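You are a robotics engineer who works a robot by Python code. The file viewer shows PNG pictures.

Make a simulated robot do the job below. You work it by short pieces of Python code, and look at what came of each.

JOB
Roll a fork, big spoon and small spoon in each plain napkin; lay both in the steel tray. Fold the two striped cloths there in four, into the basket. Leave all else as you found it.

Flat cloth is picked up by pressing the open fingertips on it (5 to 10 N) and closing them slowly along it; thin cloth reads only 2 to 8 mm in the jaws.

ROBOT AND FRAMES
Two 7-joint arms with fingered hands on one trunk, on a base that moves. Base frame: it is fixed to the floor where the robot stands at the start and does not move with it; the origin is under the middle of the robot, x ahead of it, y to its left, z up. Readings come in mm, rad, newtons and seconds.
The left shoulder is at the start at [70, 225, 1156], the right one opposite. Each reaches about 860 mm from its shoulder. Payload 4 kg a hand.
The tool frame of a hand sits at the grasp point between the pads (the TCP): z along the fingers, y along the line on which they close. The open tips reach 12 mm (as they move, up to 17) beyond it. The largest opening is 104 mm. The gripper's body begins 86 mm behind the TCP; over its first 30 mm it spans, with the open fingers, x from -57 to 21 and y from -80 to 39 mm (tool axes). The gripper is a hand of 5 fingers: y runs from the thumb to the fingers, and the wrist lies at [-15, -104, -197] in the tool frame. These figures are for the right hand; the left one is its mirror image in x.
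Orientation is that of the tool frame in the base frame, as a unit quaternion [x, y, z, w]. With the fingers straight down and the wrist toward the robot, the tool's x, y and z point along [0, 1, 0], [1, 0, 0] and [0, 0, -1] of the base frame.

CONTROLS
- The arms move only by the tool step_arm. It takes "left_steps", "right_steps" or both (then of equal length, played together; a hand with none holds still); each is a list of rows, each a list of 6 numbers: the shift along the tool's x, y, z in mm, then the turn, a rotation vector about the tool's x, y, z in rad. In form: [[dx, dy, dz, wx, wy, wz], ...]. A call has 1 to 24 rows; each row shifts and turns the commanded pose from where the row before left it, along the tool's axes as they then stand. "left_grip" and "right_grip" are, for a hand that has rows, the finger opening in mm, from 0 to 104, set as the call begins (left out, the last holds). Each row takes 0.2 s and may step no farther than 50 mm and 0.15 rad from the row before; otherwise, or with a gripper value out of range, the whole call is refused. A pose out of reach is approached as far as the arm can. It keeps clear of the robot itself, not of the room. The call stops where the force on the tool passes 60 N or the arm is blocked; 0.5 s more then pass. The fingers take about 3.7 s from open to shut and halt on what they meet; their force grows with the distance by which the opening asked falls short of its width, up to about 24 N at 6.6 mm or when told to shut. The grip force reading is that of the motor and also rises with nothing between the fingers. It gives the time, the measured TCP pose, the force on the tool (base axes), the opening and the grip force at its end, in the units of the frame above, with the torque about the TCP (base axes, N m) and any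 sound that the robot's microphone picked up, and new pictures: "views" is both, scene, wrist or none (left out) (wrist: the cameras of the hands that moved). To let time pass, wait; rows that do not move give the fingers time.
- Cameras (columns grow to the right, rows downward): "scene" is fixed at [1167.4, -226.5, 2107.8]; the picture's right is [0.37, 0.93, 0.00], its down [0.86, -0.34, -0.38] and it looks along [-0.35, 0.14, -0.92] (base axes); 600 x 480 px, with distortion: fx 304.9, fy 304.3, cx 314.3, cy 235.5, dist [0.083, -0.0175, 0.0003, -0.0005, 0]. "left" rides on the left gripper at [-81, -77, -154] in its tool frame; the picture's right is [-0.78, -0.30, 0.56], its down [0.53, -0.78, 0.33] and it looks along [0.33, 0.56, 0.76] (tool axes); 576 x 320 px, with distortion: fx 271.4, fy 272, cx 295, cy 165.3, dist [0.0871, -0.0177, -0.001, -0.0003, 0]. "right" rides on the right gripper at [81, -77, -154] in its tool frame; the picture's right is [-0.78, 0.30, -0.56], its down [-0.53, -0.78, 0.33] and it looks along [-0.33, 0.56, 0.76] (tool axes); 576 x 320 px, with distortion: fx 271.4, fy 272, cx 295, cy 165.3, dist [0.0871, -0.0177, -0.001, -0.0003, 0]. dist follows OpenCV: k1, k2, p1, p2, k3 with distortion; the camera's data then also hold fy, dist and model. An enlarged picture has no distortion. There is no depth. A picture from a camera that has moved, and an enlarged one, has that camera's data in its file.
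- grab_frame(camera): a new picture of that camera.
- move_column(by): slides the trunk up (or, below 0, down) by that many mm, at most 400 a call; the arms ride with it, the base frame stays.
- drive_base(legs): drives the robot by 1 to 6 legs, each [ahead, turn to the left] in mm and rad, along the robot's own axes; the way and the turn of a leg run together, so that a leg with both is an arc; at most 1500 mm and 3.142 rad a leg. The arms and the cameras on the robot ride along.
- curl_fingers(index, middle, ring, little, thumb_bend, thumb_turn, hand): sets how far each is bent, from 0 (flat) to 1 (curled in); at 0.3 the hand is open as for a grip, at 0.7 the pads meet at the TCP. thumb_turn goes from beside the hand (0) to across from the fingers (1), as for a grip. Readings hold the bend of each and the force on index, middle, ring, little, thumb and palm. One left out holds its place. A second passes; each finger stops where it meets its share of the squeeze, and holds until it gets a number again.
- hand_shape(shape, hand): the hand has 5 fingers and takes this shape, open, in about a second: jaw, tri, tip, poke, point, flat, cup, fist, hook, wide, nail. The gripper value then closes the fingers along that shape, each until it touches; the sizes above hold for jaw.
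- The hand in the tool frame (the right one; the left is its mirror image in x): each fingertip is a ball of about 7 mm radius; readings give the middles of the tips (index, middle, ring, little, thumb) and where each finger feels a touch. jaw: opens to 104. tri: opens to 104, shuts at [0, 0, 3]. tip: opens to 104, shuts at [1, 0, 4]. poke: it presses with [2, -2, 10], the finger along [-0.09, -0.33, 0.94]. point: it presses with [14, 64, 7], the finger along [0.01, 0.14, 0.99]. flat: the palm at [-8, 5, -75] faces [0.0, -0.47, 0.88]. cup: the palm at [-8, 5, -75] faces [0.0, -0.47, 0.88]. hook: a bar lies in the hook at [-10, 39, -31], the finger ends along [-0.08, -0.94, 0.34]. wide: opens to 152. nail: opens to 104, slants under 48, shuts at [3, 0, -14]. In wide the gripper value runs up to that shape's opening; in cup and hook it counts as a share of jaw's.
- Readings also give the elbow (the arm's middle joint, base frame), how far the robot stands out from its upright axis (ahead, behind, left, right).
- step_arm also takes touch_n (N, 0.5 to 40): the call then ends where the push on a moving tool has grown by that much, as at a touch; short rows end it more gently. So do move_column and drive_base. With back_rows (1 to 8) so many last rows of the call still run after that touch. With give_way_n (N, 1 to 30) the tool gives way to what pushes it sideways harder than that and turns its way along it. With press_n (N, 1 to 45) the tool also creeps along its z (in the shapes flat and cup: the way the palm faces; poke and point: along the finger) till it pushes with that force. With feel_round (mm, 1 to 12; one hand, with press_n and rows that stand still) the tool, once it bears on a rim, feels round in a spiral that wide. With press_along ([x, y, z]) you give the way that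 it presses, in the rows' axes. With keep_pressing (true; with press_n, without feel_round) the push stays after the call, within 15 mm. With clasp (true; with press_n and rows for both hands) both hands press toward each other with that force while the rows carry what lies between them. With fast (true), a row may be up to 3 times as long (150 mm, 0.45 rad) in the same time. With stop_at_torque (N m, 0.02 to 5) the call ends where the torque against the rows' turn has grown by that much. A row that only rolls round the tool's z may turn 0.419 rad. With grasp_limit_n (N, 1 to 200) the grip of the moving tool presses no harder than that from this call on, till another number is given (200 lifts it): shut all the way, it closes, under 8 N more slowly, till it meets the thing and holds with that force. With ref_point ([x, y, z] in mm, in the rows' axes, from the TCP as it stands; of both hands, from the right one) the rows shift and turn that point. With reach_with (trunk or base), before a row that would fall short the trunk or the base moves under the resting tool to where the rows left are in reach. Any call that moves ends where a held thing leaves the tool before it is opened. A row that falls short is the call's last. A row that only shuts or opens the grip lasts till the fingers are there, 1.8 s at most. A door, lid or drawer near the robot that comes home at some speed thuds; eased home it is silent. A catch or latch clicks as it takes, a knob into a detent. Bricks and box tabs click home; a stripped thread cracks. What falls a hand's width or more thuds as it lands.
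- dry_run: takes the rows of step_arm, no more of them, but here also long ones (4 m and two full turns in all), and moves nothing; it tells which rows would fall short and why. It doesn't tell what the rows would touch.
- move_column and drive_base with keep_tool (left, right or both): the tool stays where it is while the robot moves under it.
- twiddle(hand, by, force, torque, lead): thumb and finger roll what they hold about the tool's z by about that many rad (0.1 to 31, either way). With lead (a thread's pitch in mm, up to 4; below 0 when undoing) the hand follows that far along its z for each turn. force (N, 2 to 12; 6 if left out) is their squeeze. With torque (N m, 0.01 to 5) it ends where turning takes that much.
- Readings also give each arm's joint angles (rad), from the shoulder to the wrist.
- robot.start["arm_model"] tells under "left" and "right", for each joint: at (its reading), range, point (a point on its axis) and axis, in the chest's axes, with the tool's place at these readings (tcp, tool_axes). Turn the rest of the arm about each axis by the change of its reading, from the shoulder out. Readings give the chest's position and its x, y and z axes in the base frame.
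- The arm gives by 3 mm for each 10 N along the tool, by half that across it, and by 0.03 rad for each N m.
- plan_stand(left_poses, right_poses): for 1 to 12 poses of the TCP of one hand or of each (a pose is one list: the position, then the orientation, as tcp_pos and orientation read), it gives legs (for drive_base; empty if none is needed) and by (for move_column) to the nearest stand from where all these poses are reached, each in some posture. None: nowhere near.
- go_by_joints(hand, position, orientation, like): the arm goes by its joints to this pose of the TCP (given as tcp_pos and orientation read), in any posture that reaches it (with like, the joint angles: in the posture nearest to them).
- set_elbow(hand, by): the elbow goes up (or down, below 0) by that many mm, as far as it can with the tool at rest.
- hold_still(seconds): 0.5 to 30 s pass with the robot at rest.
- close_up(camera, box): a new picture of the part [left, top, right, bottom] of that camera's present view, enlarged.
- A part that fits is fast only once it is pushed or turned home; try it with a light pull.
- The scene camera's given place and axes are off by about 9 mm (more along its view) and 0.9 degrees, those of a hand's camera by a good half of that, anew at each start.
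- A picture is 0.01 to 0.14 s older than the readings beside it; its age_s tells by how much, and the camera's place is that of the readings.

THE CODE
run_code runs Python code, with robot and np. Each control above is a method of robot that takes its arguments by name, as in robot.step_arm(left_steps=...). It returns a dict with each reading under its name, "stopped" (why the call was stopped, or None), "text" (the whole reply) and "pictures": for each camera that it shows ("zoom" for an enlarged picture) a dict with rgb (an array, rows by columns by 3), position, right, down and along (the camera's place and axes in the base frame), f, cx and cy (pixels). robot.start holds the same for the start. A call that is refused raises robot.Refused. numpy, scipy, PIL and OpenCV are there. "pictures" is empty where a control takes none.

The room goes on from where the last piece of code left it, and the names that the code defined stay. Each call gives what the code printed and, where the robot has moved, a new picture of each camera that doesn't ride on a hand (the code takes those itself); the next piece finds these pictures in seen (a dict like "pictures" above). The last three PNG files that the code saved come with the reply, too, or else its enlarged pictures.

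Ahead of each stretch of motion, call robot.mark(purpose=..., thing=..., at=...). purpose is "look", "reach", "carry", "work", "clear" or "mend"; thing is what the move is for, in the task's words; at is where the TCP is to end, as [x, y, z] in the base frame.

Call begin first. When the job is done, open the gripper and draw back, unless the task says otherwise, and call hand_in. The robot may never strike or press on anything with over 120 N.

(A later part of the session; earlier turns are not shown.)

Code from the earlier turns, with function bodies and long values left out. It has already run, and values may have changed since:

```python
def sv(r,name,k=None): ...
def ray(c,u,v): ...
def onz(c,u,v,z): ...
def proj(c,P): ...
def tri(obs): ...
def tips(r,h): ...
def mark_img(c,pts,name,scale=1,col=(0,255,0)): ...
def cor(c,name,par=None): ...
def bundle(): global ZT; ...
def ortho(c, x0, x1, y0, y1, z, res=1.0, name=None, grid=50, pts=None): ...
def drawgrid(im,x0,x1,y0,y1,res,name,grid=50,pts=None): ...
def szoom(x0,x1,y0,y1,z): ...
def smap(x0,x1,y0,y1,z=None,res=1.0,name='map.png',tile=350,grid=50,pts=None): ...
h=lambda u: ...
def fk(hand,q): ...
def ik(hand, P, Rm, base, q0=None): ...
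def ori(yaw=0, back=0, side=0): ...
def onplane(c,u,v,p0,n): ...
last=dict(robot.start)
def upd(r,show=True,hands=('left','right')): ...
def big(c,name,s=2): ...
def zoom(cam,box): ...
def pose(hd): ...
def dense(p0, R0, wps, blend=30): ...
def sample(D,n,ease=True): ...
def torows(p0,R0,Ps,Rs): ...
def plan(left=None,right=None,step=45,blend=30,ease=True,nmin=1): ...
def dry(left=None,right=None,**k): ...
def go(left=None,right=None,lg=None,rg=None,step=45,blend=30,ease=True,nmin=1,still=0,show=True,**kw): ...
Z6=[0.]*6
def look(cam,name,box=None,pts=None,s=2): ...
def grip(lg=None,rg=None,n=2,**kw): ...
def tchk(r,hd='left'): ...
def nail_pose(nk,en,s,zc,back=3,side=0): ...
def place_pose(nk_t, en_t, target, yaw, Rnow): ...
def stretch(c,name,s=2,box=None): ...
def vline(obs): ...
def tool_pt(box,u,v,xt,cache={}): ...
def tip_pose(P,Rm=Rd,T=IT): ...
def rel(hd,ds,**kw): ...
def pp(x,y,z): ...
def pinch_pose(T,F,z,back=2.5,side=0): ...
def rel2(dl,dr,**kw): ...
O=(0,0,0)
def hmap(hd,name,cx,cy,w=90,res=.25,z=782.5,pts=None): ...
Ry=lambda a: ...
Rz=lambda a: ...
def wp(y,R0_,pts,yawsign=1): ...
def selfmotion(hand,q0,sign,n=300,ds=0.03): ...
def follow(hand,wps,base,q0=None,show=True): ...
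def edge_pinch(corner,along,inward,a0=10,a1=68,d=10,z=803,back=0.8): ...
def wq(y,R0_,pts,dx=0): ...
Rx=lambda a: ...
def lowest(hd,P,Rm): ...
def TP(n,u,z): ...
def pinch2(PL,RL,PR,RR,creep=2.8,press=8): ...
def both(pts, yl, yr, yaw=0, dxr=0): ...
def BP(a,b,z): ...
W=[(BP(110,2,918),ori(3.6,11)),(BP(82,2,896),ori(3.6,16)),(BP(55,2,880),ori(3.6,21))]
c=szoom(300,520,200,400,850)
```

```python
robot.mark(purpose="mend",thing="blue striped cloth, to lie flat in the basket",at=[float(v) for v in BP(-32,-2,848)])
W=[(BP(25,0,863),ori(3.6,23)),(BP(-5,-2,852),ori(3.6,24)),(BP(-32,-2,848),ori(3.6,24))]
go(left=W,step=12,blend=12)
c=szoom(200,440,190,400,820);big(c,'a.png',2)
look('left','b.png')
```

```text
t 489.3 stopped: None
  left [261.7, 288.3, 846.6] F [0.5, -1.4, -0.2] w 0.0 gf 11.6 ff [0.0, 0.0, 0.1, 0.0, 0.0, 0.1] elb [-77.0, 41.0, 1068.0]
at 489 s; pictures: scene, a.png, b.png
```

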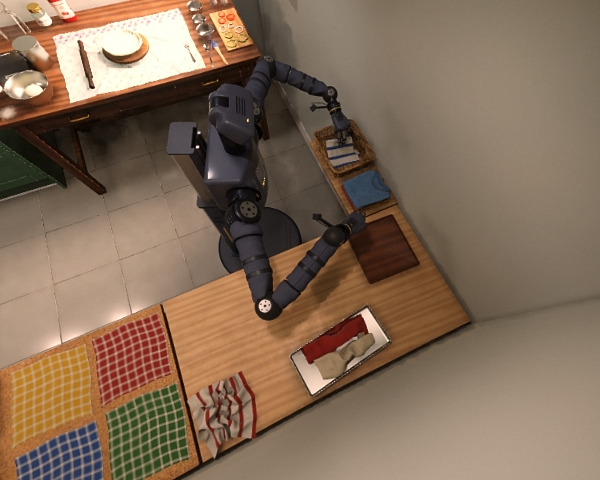

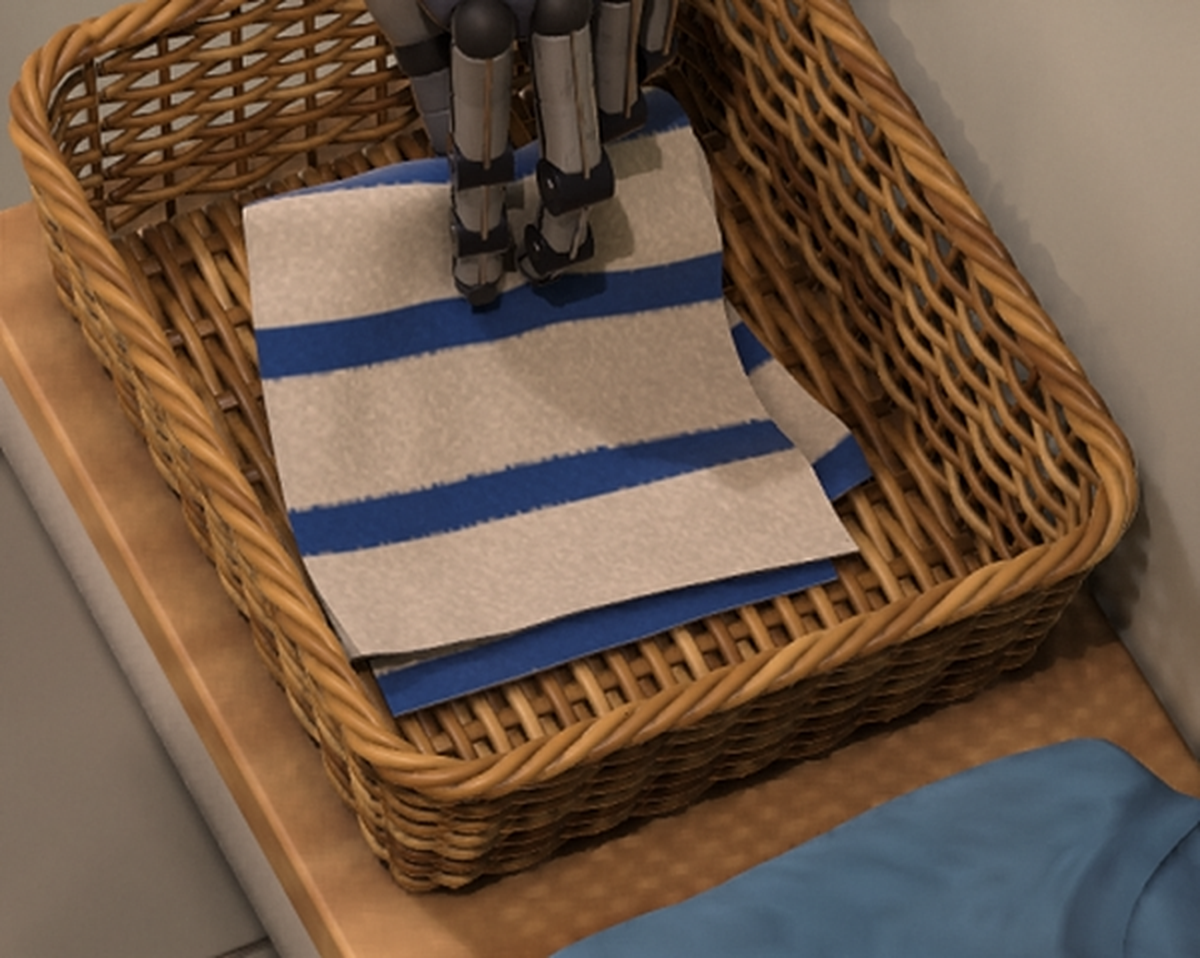

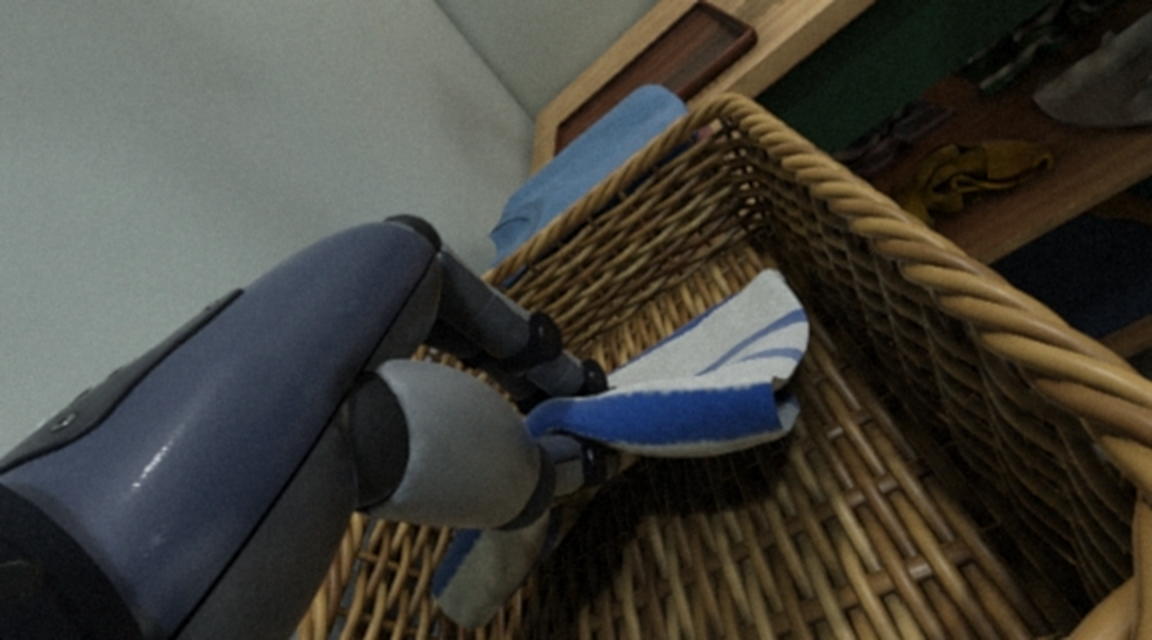

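```python
robot.mark(purpose="clear",thing="blue striped cloth",at=[float(v) for v in BP(-48,-2,866)])
go(left=[(BP(-40,-2,857),ori(3.6,26)),(BP(-48,-2,866),ori(3.6,28))],lg=30,nmin=7,step=12,blend=8,still=1)
c=szoom(200,440,190,400,820);big(c,'a.png',2)
look('left','b.png')
```

```text
t 491.4 stopped: None
  left [244.9, 287.2, 866.5] F [0.6, -1.7, -0.3] w 31.2 gf 0.2 ff [0.0, 0.0, 0.1, 0.0, 0.0, 0.0] elb [-85.0, 29.0, 1077.0]
at 491 s; pictures: scene, a.png, b.png
```

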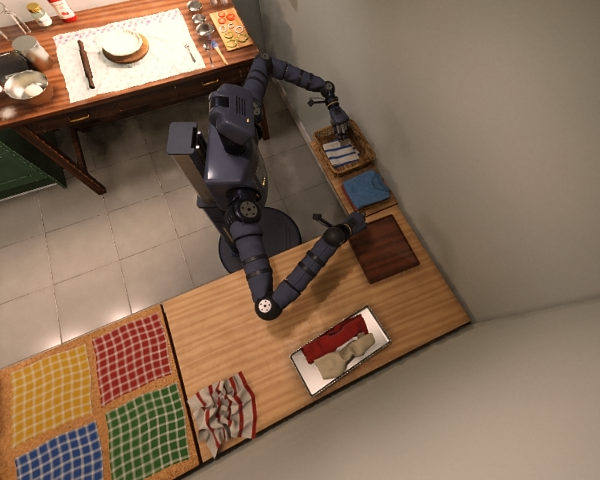

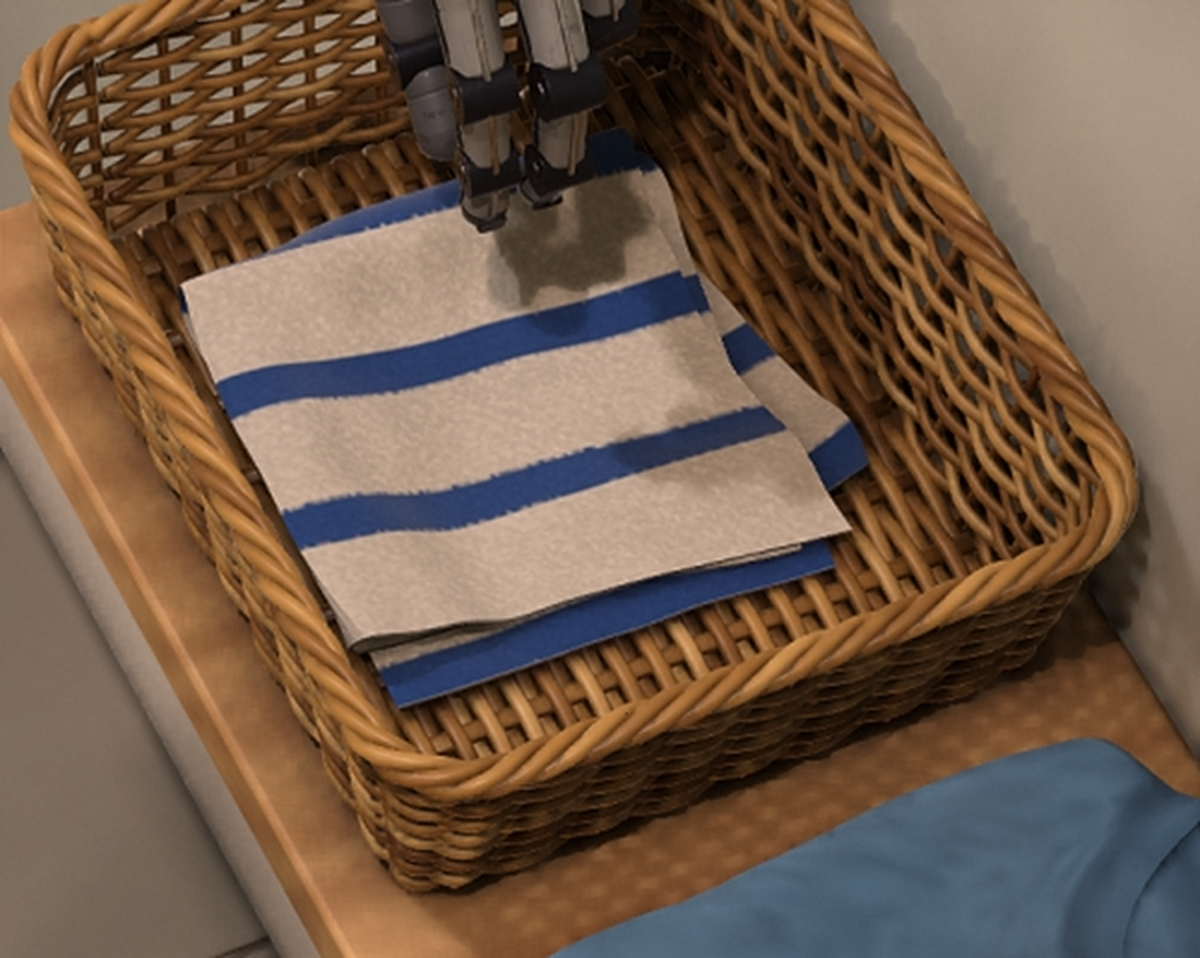

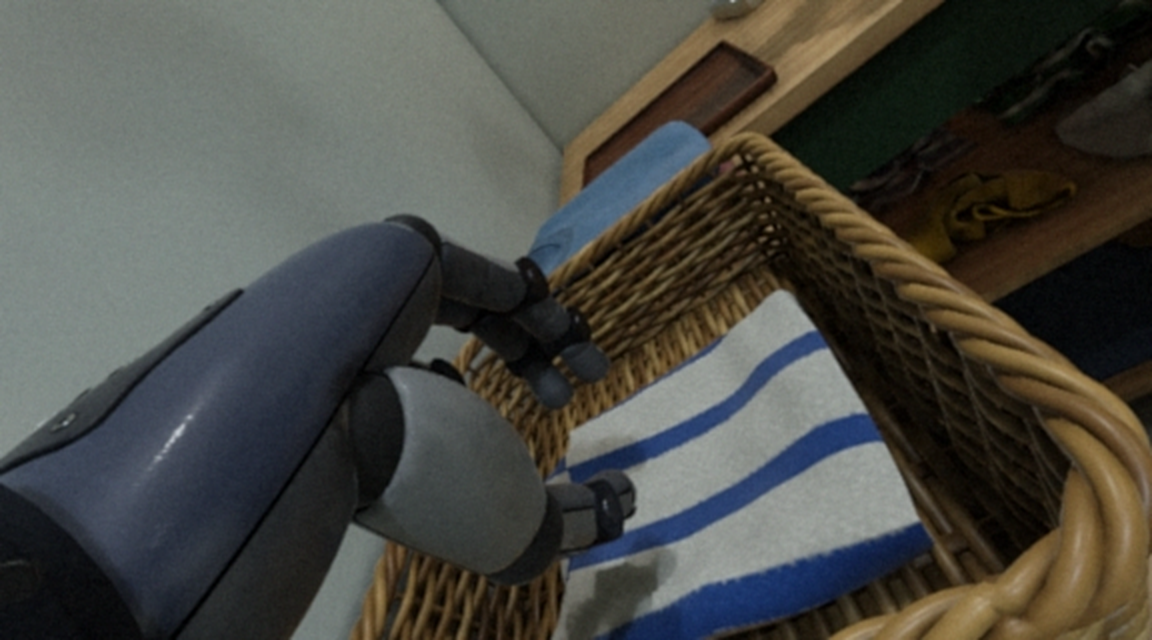

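```python
robot.mark(purpose="clear",thing="blue striped cloth",at=[430,225,1000])
go(left=[(BP(-46,-2,910),ori(3.6,22)),(BP(0,-15,975),ori(2,12)),(np.array([430,225,1000.]),ori(-5,8))],lg=50,step=35,blend=35)
smap(180,420,170,410,797,0.25,'b.png')
smap(1050,1380,-730,-400,785,0.33,'a.png')
c=szoom(1080,1350,-700,-440,790);big(c,'c.png',2)
```

```text
t 493.7 stopped: None
  left [430.8, 224.4, 1000.3] F [-0.3, -0.4, 0.4] w 49.3 gf 0.0 ff [0.0, 0.1, 0.0, 0.1, 0.1, 0.0] elb [21.0, 147.0, 1097.0]
at 494 s; pictures: scene, b.png, a.png, c.png
```

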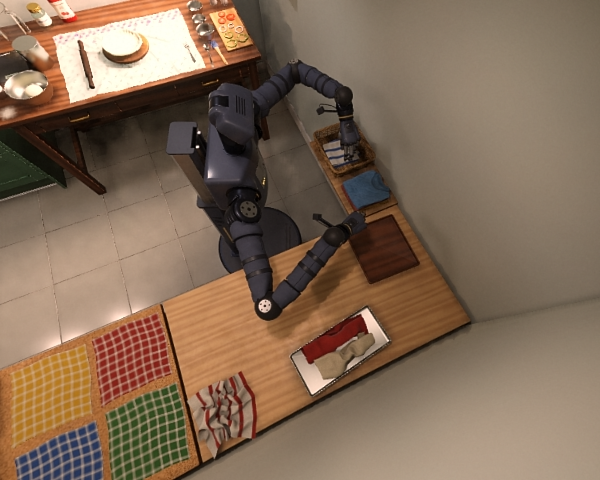

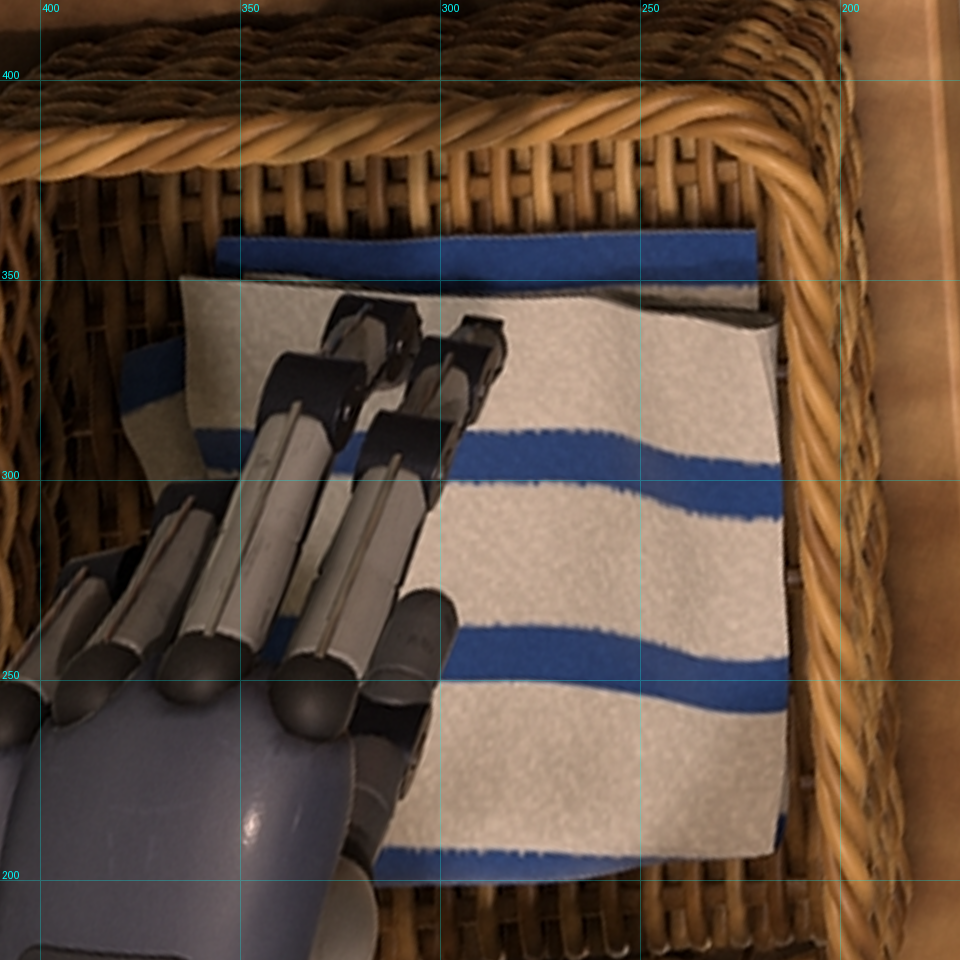

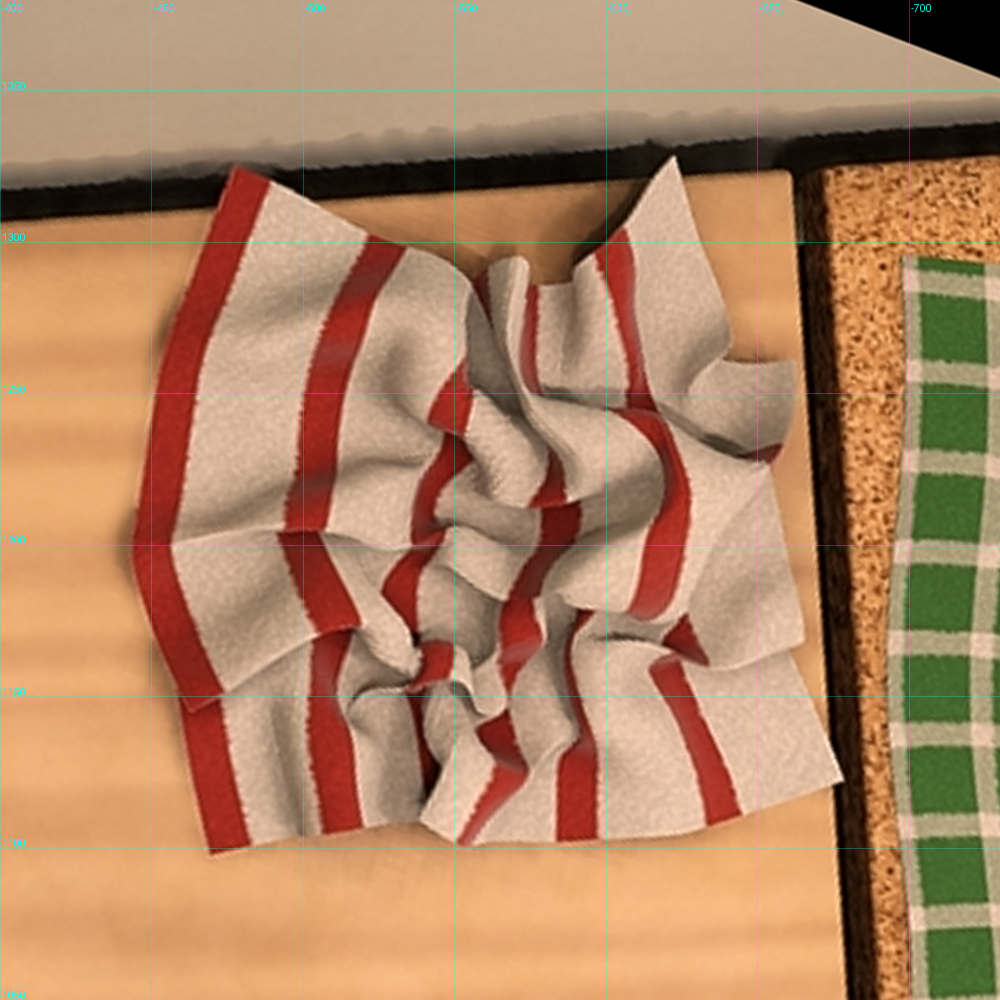

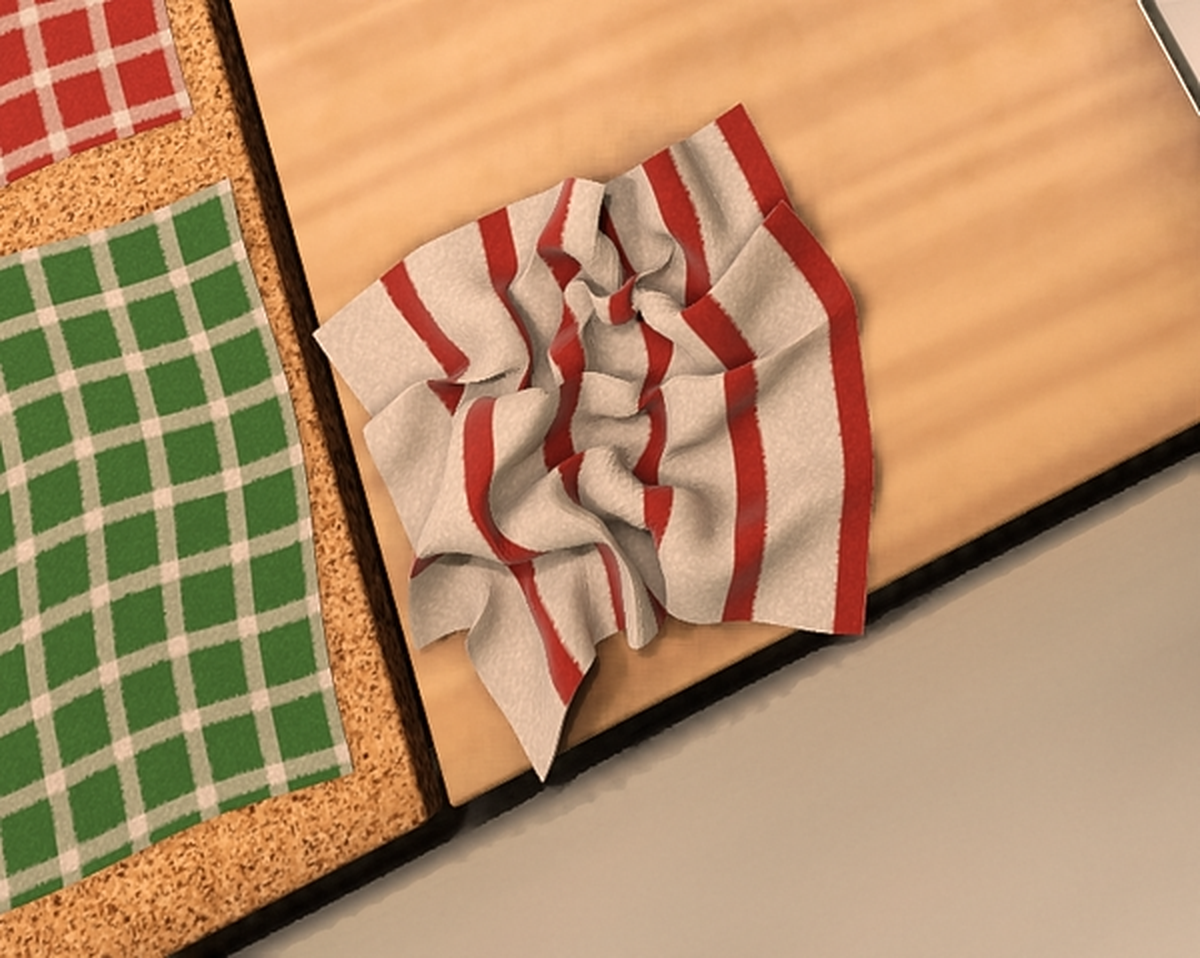

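```python
P,Rm,w=edge_pinch((1099,-469.5),(47,9),(0,-1),a0=12,a1=72,d=14,z=812)
print(P,w)
robot.mark(purpose="reach",thing="red striped cloth",at=[float(v) for v in P])
r=upd(robot.drive_base(legs=[[0,-1.247]]))
print({k:v for k,v in last.items() if 'base' in k or 'head' in k or 'chest' in k})
W=[(np.array([1040,-480,900.]),ori(20,3)),(P+[0,0,20],Rm),(P,Rm)]
dry(right=W)
```

```text
[1142.884 -475.351  812.   ] 45.5
t 497.2 stopped: None
  left [868.8, -139.0, 999.6] F [0.7, -1.0, -0.8] w 49.3 gf 0.0 ff [0.1, 0.1, 0.1, 0.0, 0.0, 0.0] elb [664.0, 223.0, 1096.0]
  right [879.8, -479.2, 989.2] F [-1.2, 0.9, -0.7] w 42.7 gf 0.0 ff [0.1, 0.1, 0.1, 0.1, 0.0, 0.0] elb [562.0, -802.0, 1076.0]
{'robot x, y, heading': [392.5, -267.6, 0.016], 'chest position': [395.8, -263.6, 1117.3], 'chest axes': [[0.9999, 0.0144, -0.0001], [-0.0144, 0.9999, -0.0003], [0.0001, 0.0003, 1.0]]}
10 rows; every row is in reach
right fingertips at the last pose, as now bent (base frame): [[1169.0, -461.0, 810.0], [1172.0, -479.0, 809.0], [1140.0, -501.0, 867.0], [1141.0, -512.0, 874.0], [1114.0, -481.0, 809.0]]
at 497 s; pictures: scene
```

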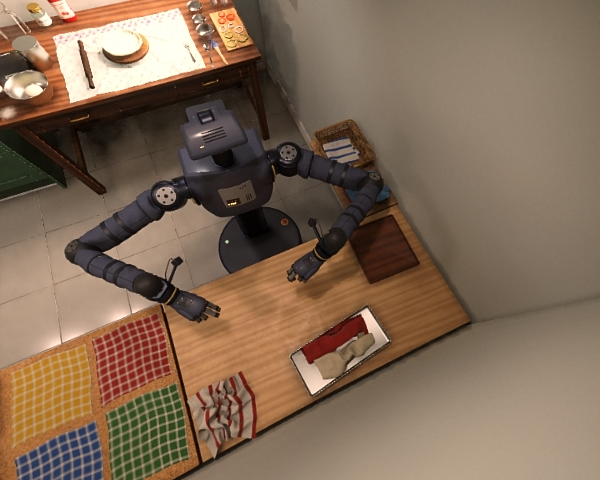

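```python
P,Rm,w=edge_pinch((1099,-469.5),(47,9),(0,-1),a0=12,a1=72,d=17,z=812)
W=[(np.array([1050,-480,890.]),ori(18,3)),(P+[0,0,20],Rm),(P,Rm)]
go(right=W,rg=46,step=40)
hmap('right','a.png',1140,-490,w=70,res=.2,z=786)
look('right','b.png')
```

```text
t 500.4 stopped: None
  right [1143.3, -478.2, 812.8] F [0.2, 0.9, 0.0] w 44.7 gf 0.1 ff [0.1, 0.0, 0.0, 0.1, 0.1, 0.0] elb [749.0, -621.0, 1004.0]
at 500 s; pictures: scene, a.png, b.png
```

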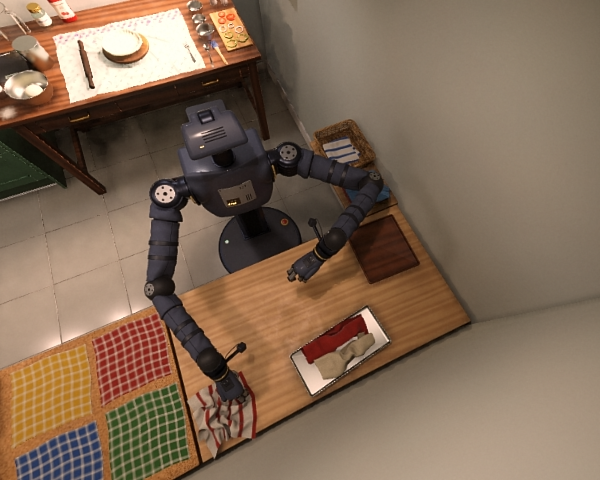

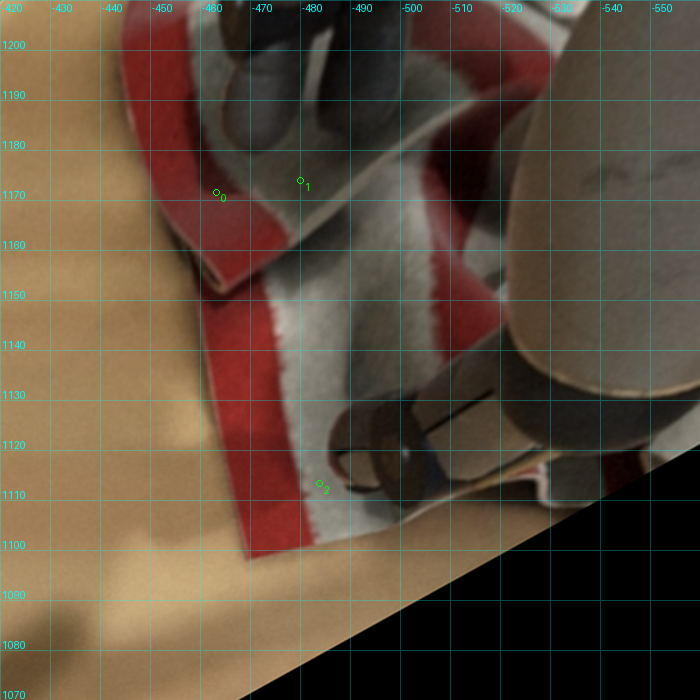

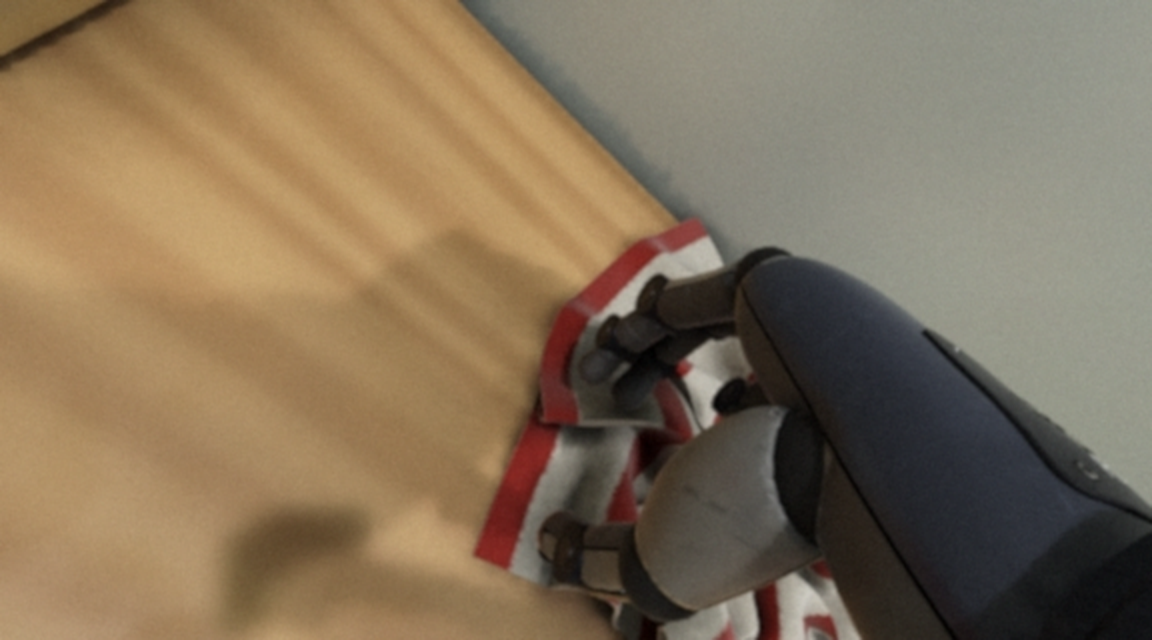

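```python
rel('right',[(0,0,-7),(0,0,-6),(0,0,-3.5),O,O,O,O],press_n=8,grasp_limit_n=10)
print(tips(last,'right')[[0,1,4]].round())
upd(robot.step_arm(right_steps=[Z6]*10,right_grip=0,press_n=8),True,('right',))
print(last['right_fingertips'])
robot.mark(purpose="carry",thing="red striped cloth, to the free counter",at=[745,-255,812])
rel('right',[(-3,0,7),(-8,0,8),(-14,1,6),(-15,1,3)])
look('right','b.png')
```

```text
t 502.3 stopped: None
  right [1143.9, -478.1, 793.2] F [0.3, -0.6, 8.1] w 46.0 gf 0.1 ff [0.1, 0.0, 0.0, 0.1, 0.1, 0.1] elb [748.0, -616.0, 996.0]
[[1172. -463.  789.]
 [1175. -481.  790.]
 [1114. -485.  789.]]
t 506.5 stopped: None
  right [1144.4, -477.7, 793.7] F [2.3, 0.5, 8.1] w 0.0 gf 10.4 ff [0.0, 0.0, 0.0, 0.0, 0.0, 0.1] elb [748.0, -616.0, 995.0]
[[10.2, 1.4, 4.6], [-9.4, 3.8, 4.0], [-24.2, -3.7, -65.5], [-37.1, -5.0, -71.0], [-0.3, -12.2, 3.3]]
t 507.9 stopped: None
  right [1104.1, -477.7, 811.9] F [0.1, 0.1, 0.3] w 0.0 gf 10.0 ff [0.0, 0.1, 0.1, 0.0, 0.0, 0.0] elb [725.0, -655.0, 992.0]
at 508 s; pictures: scene, b.png
```

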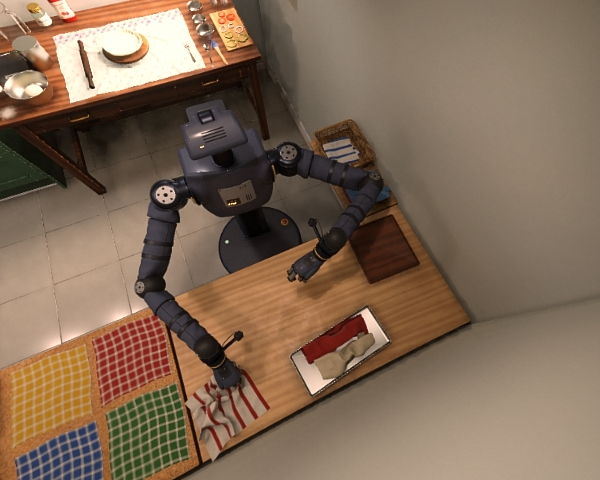

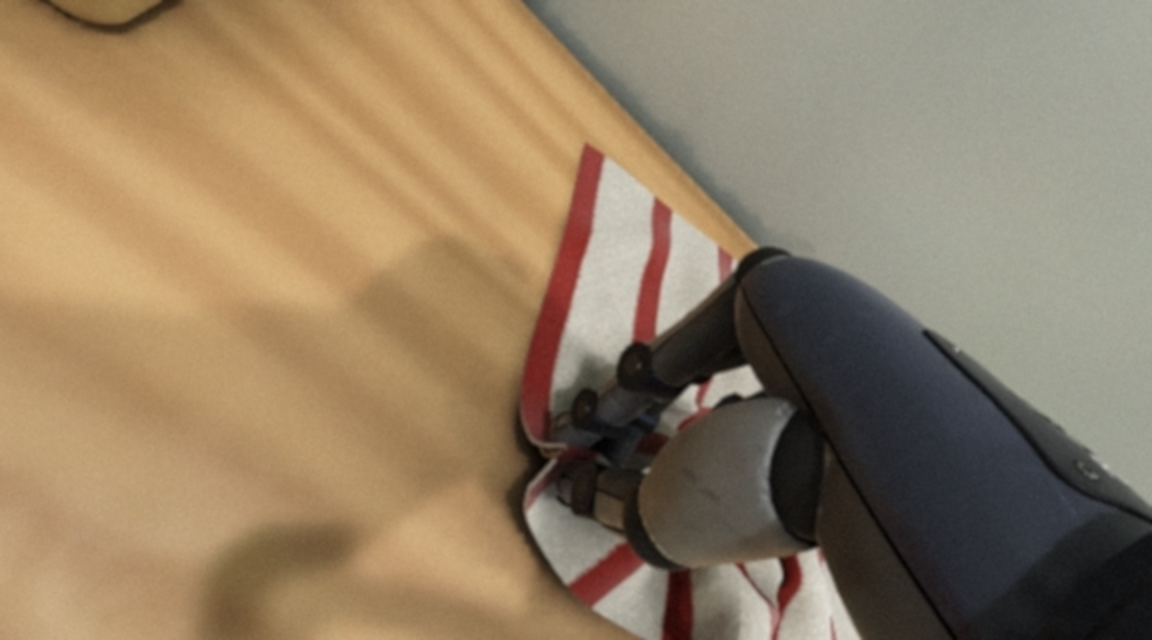

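```python
W=[(np.array([950,-465,812.]),ori(12,1)),(np.array([850,-430,812.]),ori(15,1)),(np.array([800,-380,812.]),ori(18,1))]
dry(right=W,step=25)
go(right=W,step=25,blend=50)
smap(700,1200,-720,-200,785,0.5,'a.png')
look('right','b.png')
```

```text
16 rows; every row is in reach
right fingertips at the last pose, as now bent (base frame): [[798.0, -368.0, 807.0], [805.0, -385.0, 807.0], [802.0, -403.0, 877.0], [805.0, -415.0, 882.0], [787.0, -382.0, 807.0]]
t 512.1 stopped: None
  right [799.7, -378.4, 812.1] F [0.1, -0.2, -0.8] w 0.0 gf 10.1 ff [0.0, 0.0, 0.0, 0.0, 0.1, 0.0] elb [632.0, -722.0, 951.0]
at 512 s; pictures: scene, a.png, b.png
```

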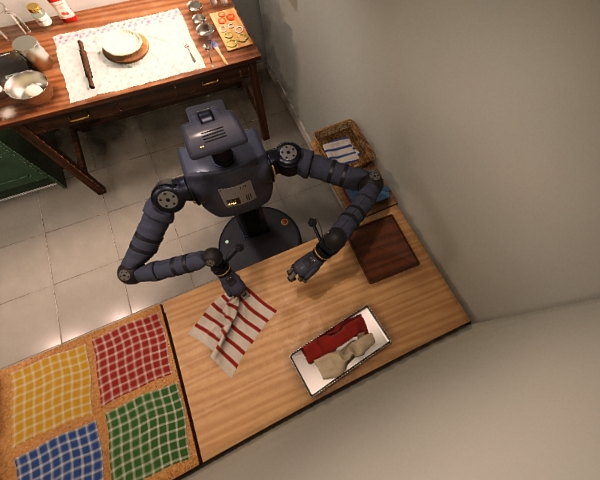

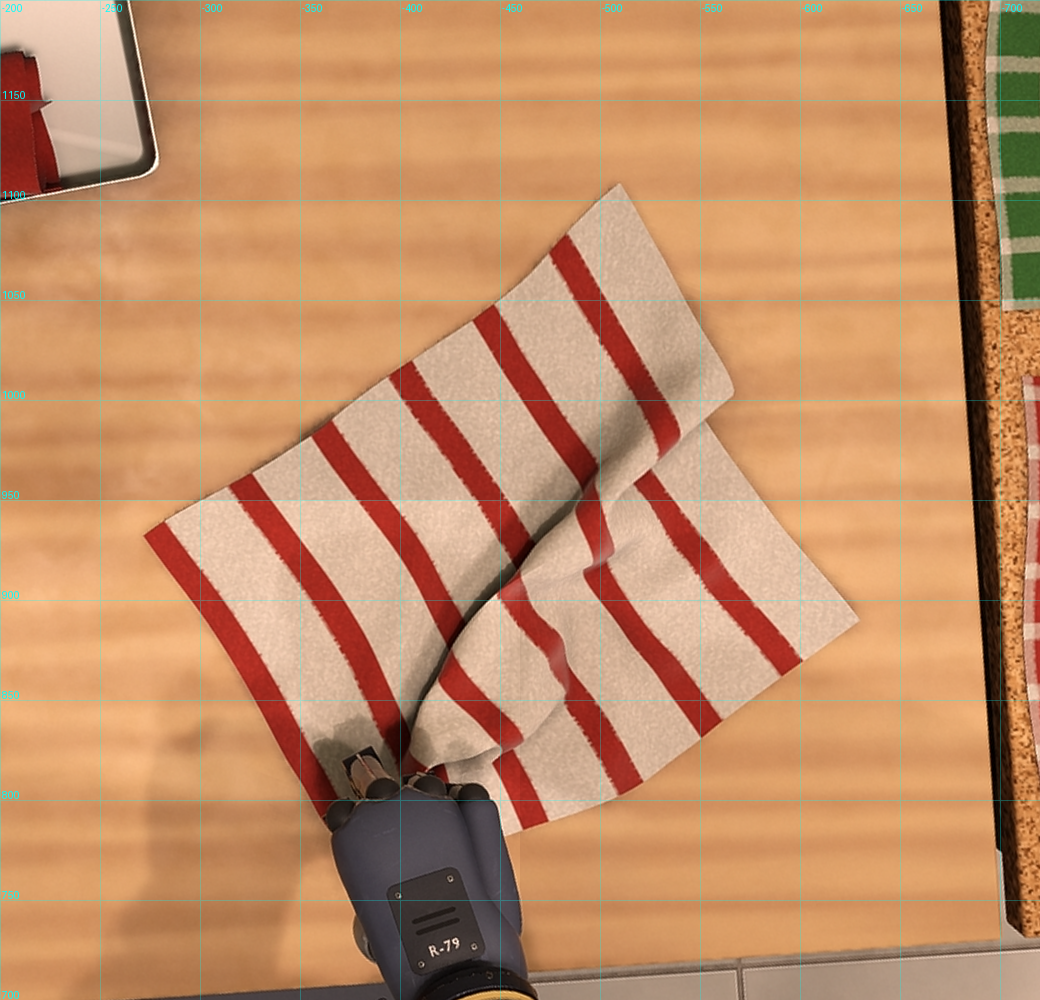

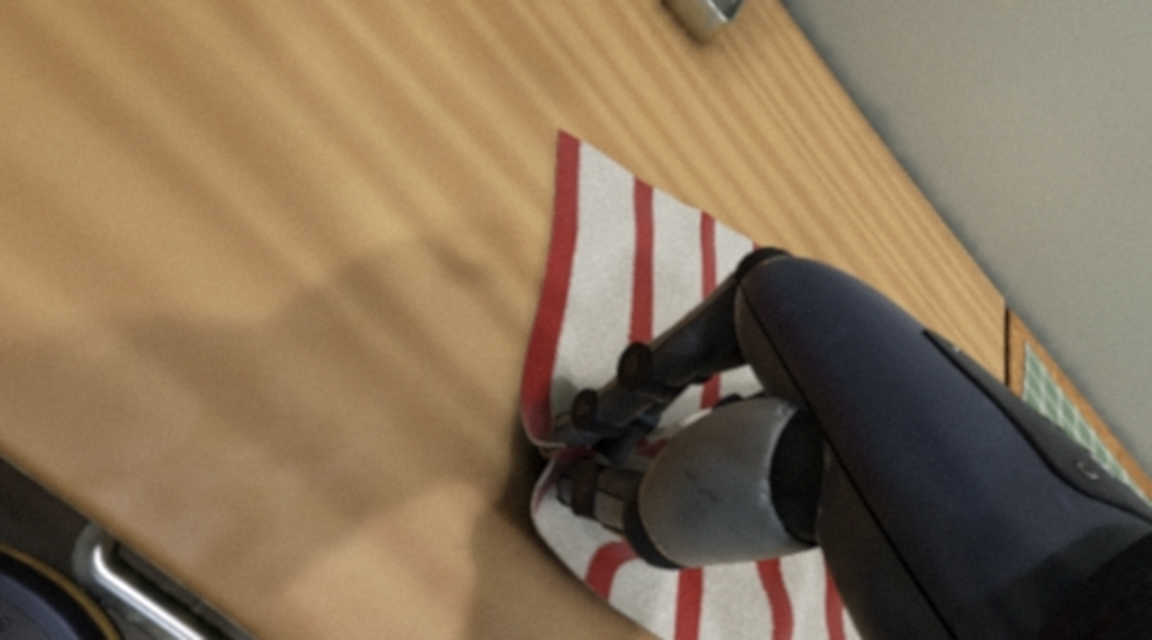

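```python
W=[(np.array([792,-330,810.]),ori(8,1)),(np.array([795,-255,806.]),ori(-8,1))]
r=dry(right=W,step=20)
if 'every row' in r['text']:
    go(right=W,step=20,blend=40)
    smap(680,1130,-620,-120,785,0.5,'a.png')
    print(last['right_joints'] if 'right_joints' in last else [k for k in last])
```

```text
9 rows; every row is in reach
right fingertips at the last pose, as now bent (base frame): [[797.0, -245.0, 802.0], [797.0, -263.0, 802.0], [786.0, -279.0, 872.0], [784.0, -291.0, 877.0], [782.0, -253.0, 802.0]]
t 514.4 stopped: None
  right [795.1, -255.3, 806.3] F [-0.4, 0.2, 0.5] w 0.0 gf 9.9 ff [0.0, 0.0, 0.0, 0.1, 0.0, 0.0] elb [723.0, -553.0, 916.0]
['stopped', 'text', 'clock', 'left_tcp_pos', 'left_orientation', 'left_force', 'left_torque', 'left_width', 'left_gripper_force', 'left_shape', 'left_bend', 'left_finger forces', 'left_fingertips', 'left_joint angles', 'left_elbow', 'right_tcp_pos', 'right_orientation', 'right_force', 'right_torque', 'right_width', 'right_gripper_force', 'right_shape', 'right_bend', 'right_finger forces', 'right_fingertips', 'right_joint angles', 'right_elbow', 'trunk travel left (down, up)', 'robot x, y, heading', 'stands out', 'chest position', 'chest axes', 'pictures', 'arm_model', "left joints allow a turn about the tool's z of", "right joints allow a turn about the tool's z of", 'left_touch', 'left_mean force', 'right_mean force', 'stopped in row 3 (left hand)', 'stopped in row 4 (left hand)', 'left hand out of reach, approached as far as the arm can', 'right_touch', 'stopped in row 11 (left hand)', 'right hand out of reach, approached as far as the arm can']
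at 514 s; pictures: scene, a.png
```

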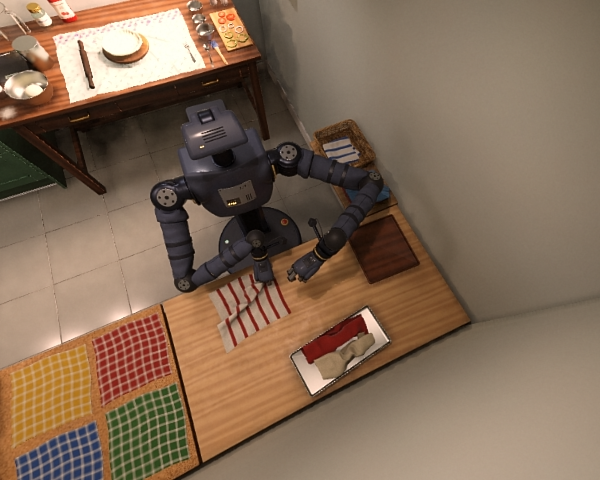

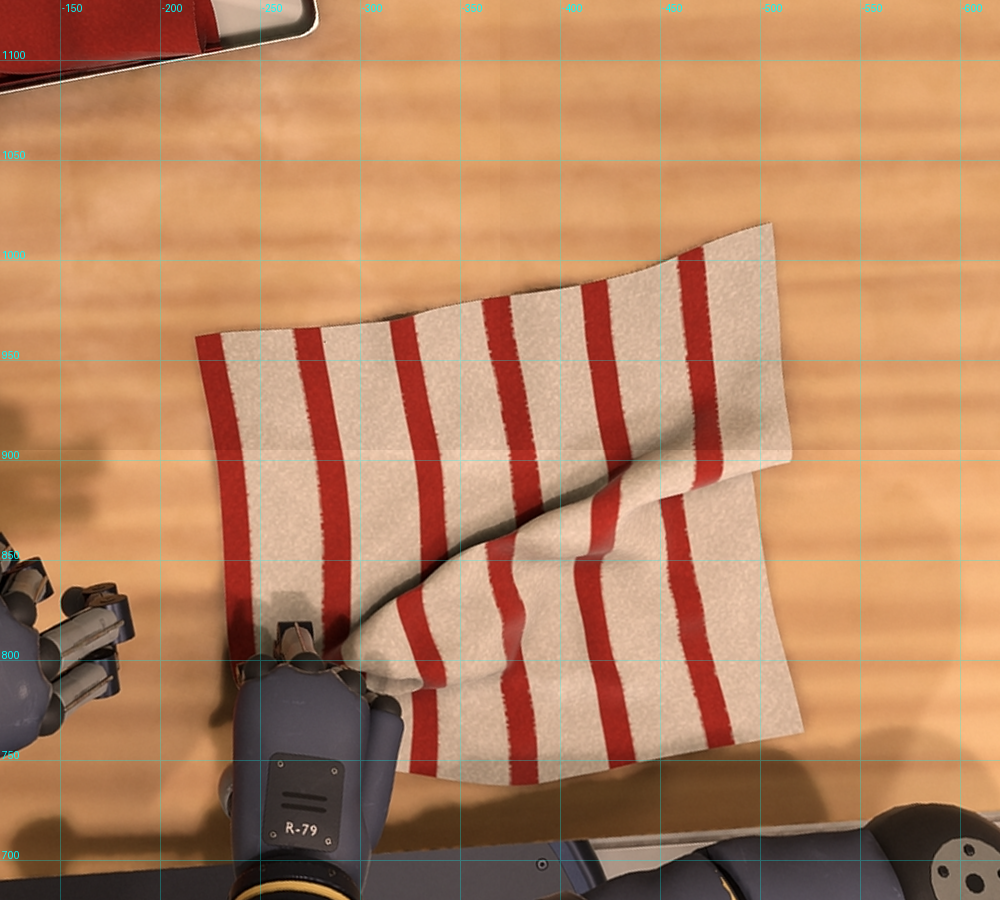

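```python
robot.mark(purpose="clear",thing="red striped cloth",at=[800,-258,830])
P,Rm=pose('right')
go(right=[(P+[0,0,-4],Rm)],rg=42,nmin=5,show=False)
PL,RL,wl=edge_pinch((962,-217.5),(5,-64),(-1,0),a0=10,a1=64,d=12,z=803)
PR,RR,wr=edge_pinch((1018,-506),(-17,52),(-1,0),a0=10,a1=64,d=12,z=803)
print(PL,wl,PR,wr)
robot.mark(purpose="reach",thing="red striped cloth, two far corners",at=[float(v) for v in PR])
WR=[(P+[2,-2,45],Rm),(np.array([880,-370,890.]),ori(45,2)),(PR+[-15,0,60],Rz(-8)@RR),(PR+[0,0,22],RR)]
WL=[(np.array([880,-150,985.]),ori(-78,6)),(PL+[-10,20,110],Rz(3)@RL),(PL+[0,0,22],RL)]
r=dry(left=WL,right=WR)
```

```text
[ 952.918 -255.322  803.   ] 39.499999999999964 [ 995.097 -474.561  803.   ] 39.49999999999999
17 rows; every row is in reach
left fingertips at the last pose, as now bent (base frame): [[946.0, -288.0, 822.0], [964.0, -287.0, 822.0], [977.0, -246.0, 880.0], [989.0, -244.0, 887.0], [950.0, -223.0, 822.0]]
right fingertips at the last pose, as now bent (base frame): [[976.0, -452.0, 821.0], [993.0, -446.0, 821.0], [1020.0, -475.0, 880.0], [1030.0, -473.0, 887.0], [1002.0, -503.0, 822.0]]
at 516 s; pictures: scene
```

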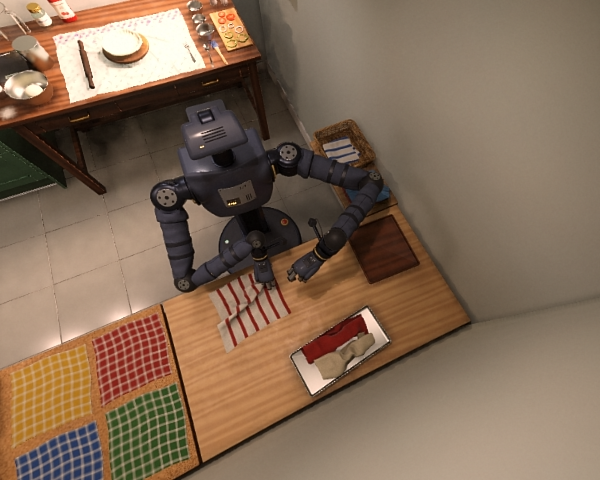

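```python
smap(680,1130,-620,-120,785,0.5,'a.png')
look('right','b.png')
```

```text
at 516 s; pictures: a.png, b.png
```

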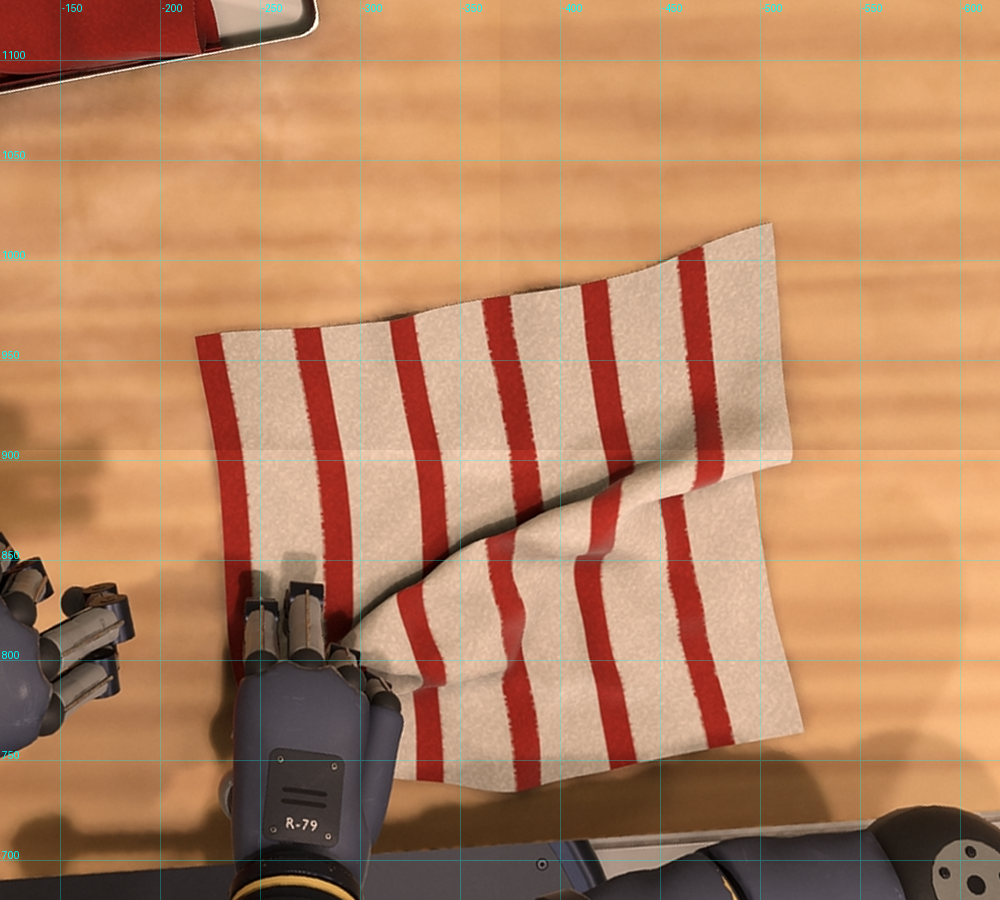

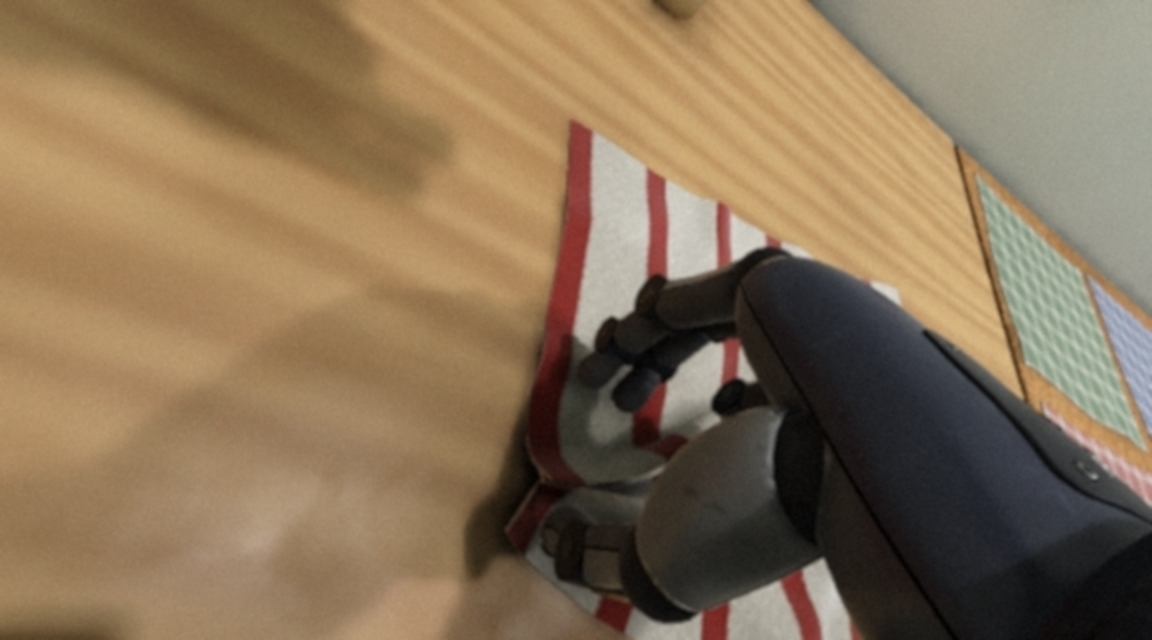

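```python
PL,RL,wl=edge_pinch((962,-217.5),(5,-64),(-1,0),a0=10,a1=64,d=13.5,z=803)
PR,RR,wr=edge_pinch((1018,-506),(-17,52),(-1,0),a0=10,a1=64,d=13.5,z=803)
P,Rm=pose('right')
WR=[(P+[2,-2,45],Rm),(np.array([880,-370,890.]),ori(45,2)),(PR+[-15,0,60],Rz(-8)@RR),(PR+[0,0,20],RR),(PR,RR)]
WL=[(np.array([880,-150,985.]),ori(-78,6)),(PL+[-10,20,110],Rz(3)@RL),(PL+[0,0,20],RL),(PL,RL)]
go(left=WL,right=WR,lg=40,rg=40)
hmap('left','a.png',945,-255,w=60,res=.2)
hmap('right','b.png',990,-475,w=60,res=.2)
```

```text
t 520.2 stopped: None
  left [950.8, -255.7, 802.6] F [0.7, -0.6, -1.1] w 41.1 gf 0.0 ff [0.0, 0.0, 0.1, 0.0, 0.1, 0.0] elb [752.0, 84.0, 1016.0]
  right [991.8, -476.6, 802.9] F [0.2, 1.7, -0.3] w 40.3 gf 0.1 ff [0.0, 0.0, 0.0, 0.0, 0.0, 0.0] elb [741.0, -655.0, 1032.0]
at 520 s; pictures: scene, a.png, b.png
```

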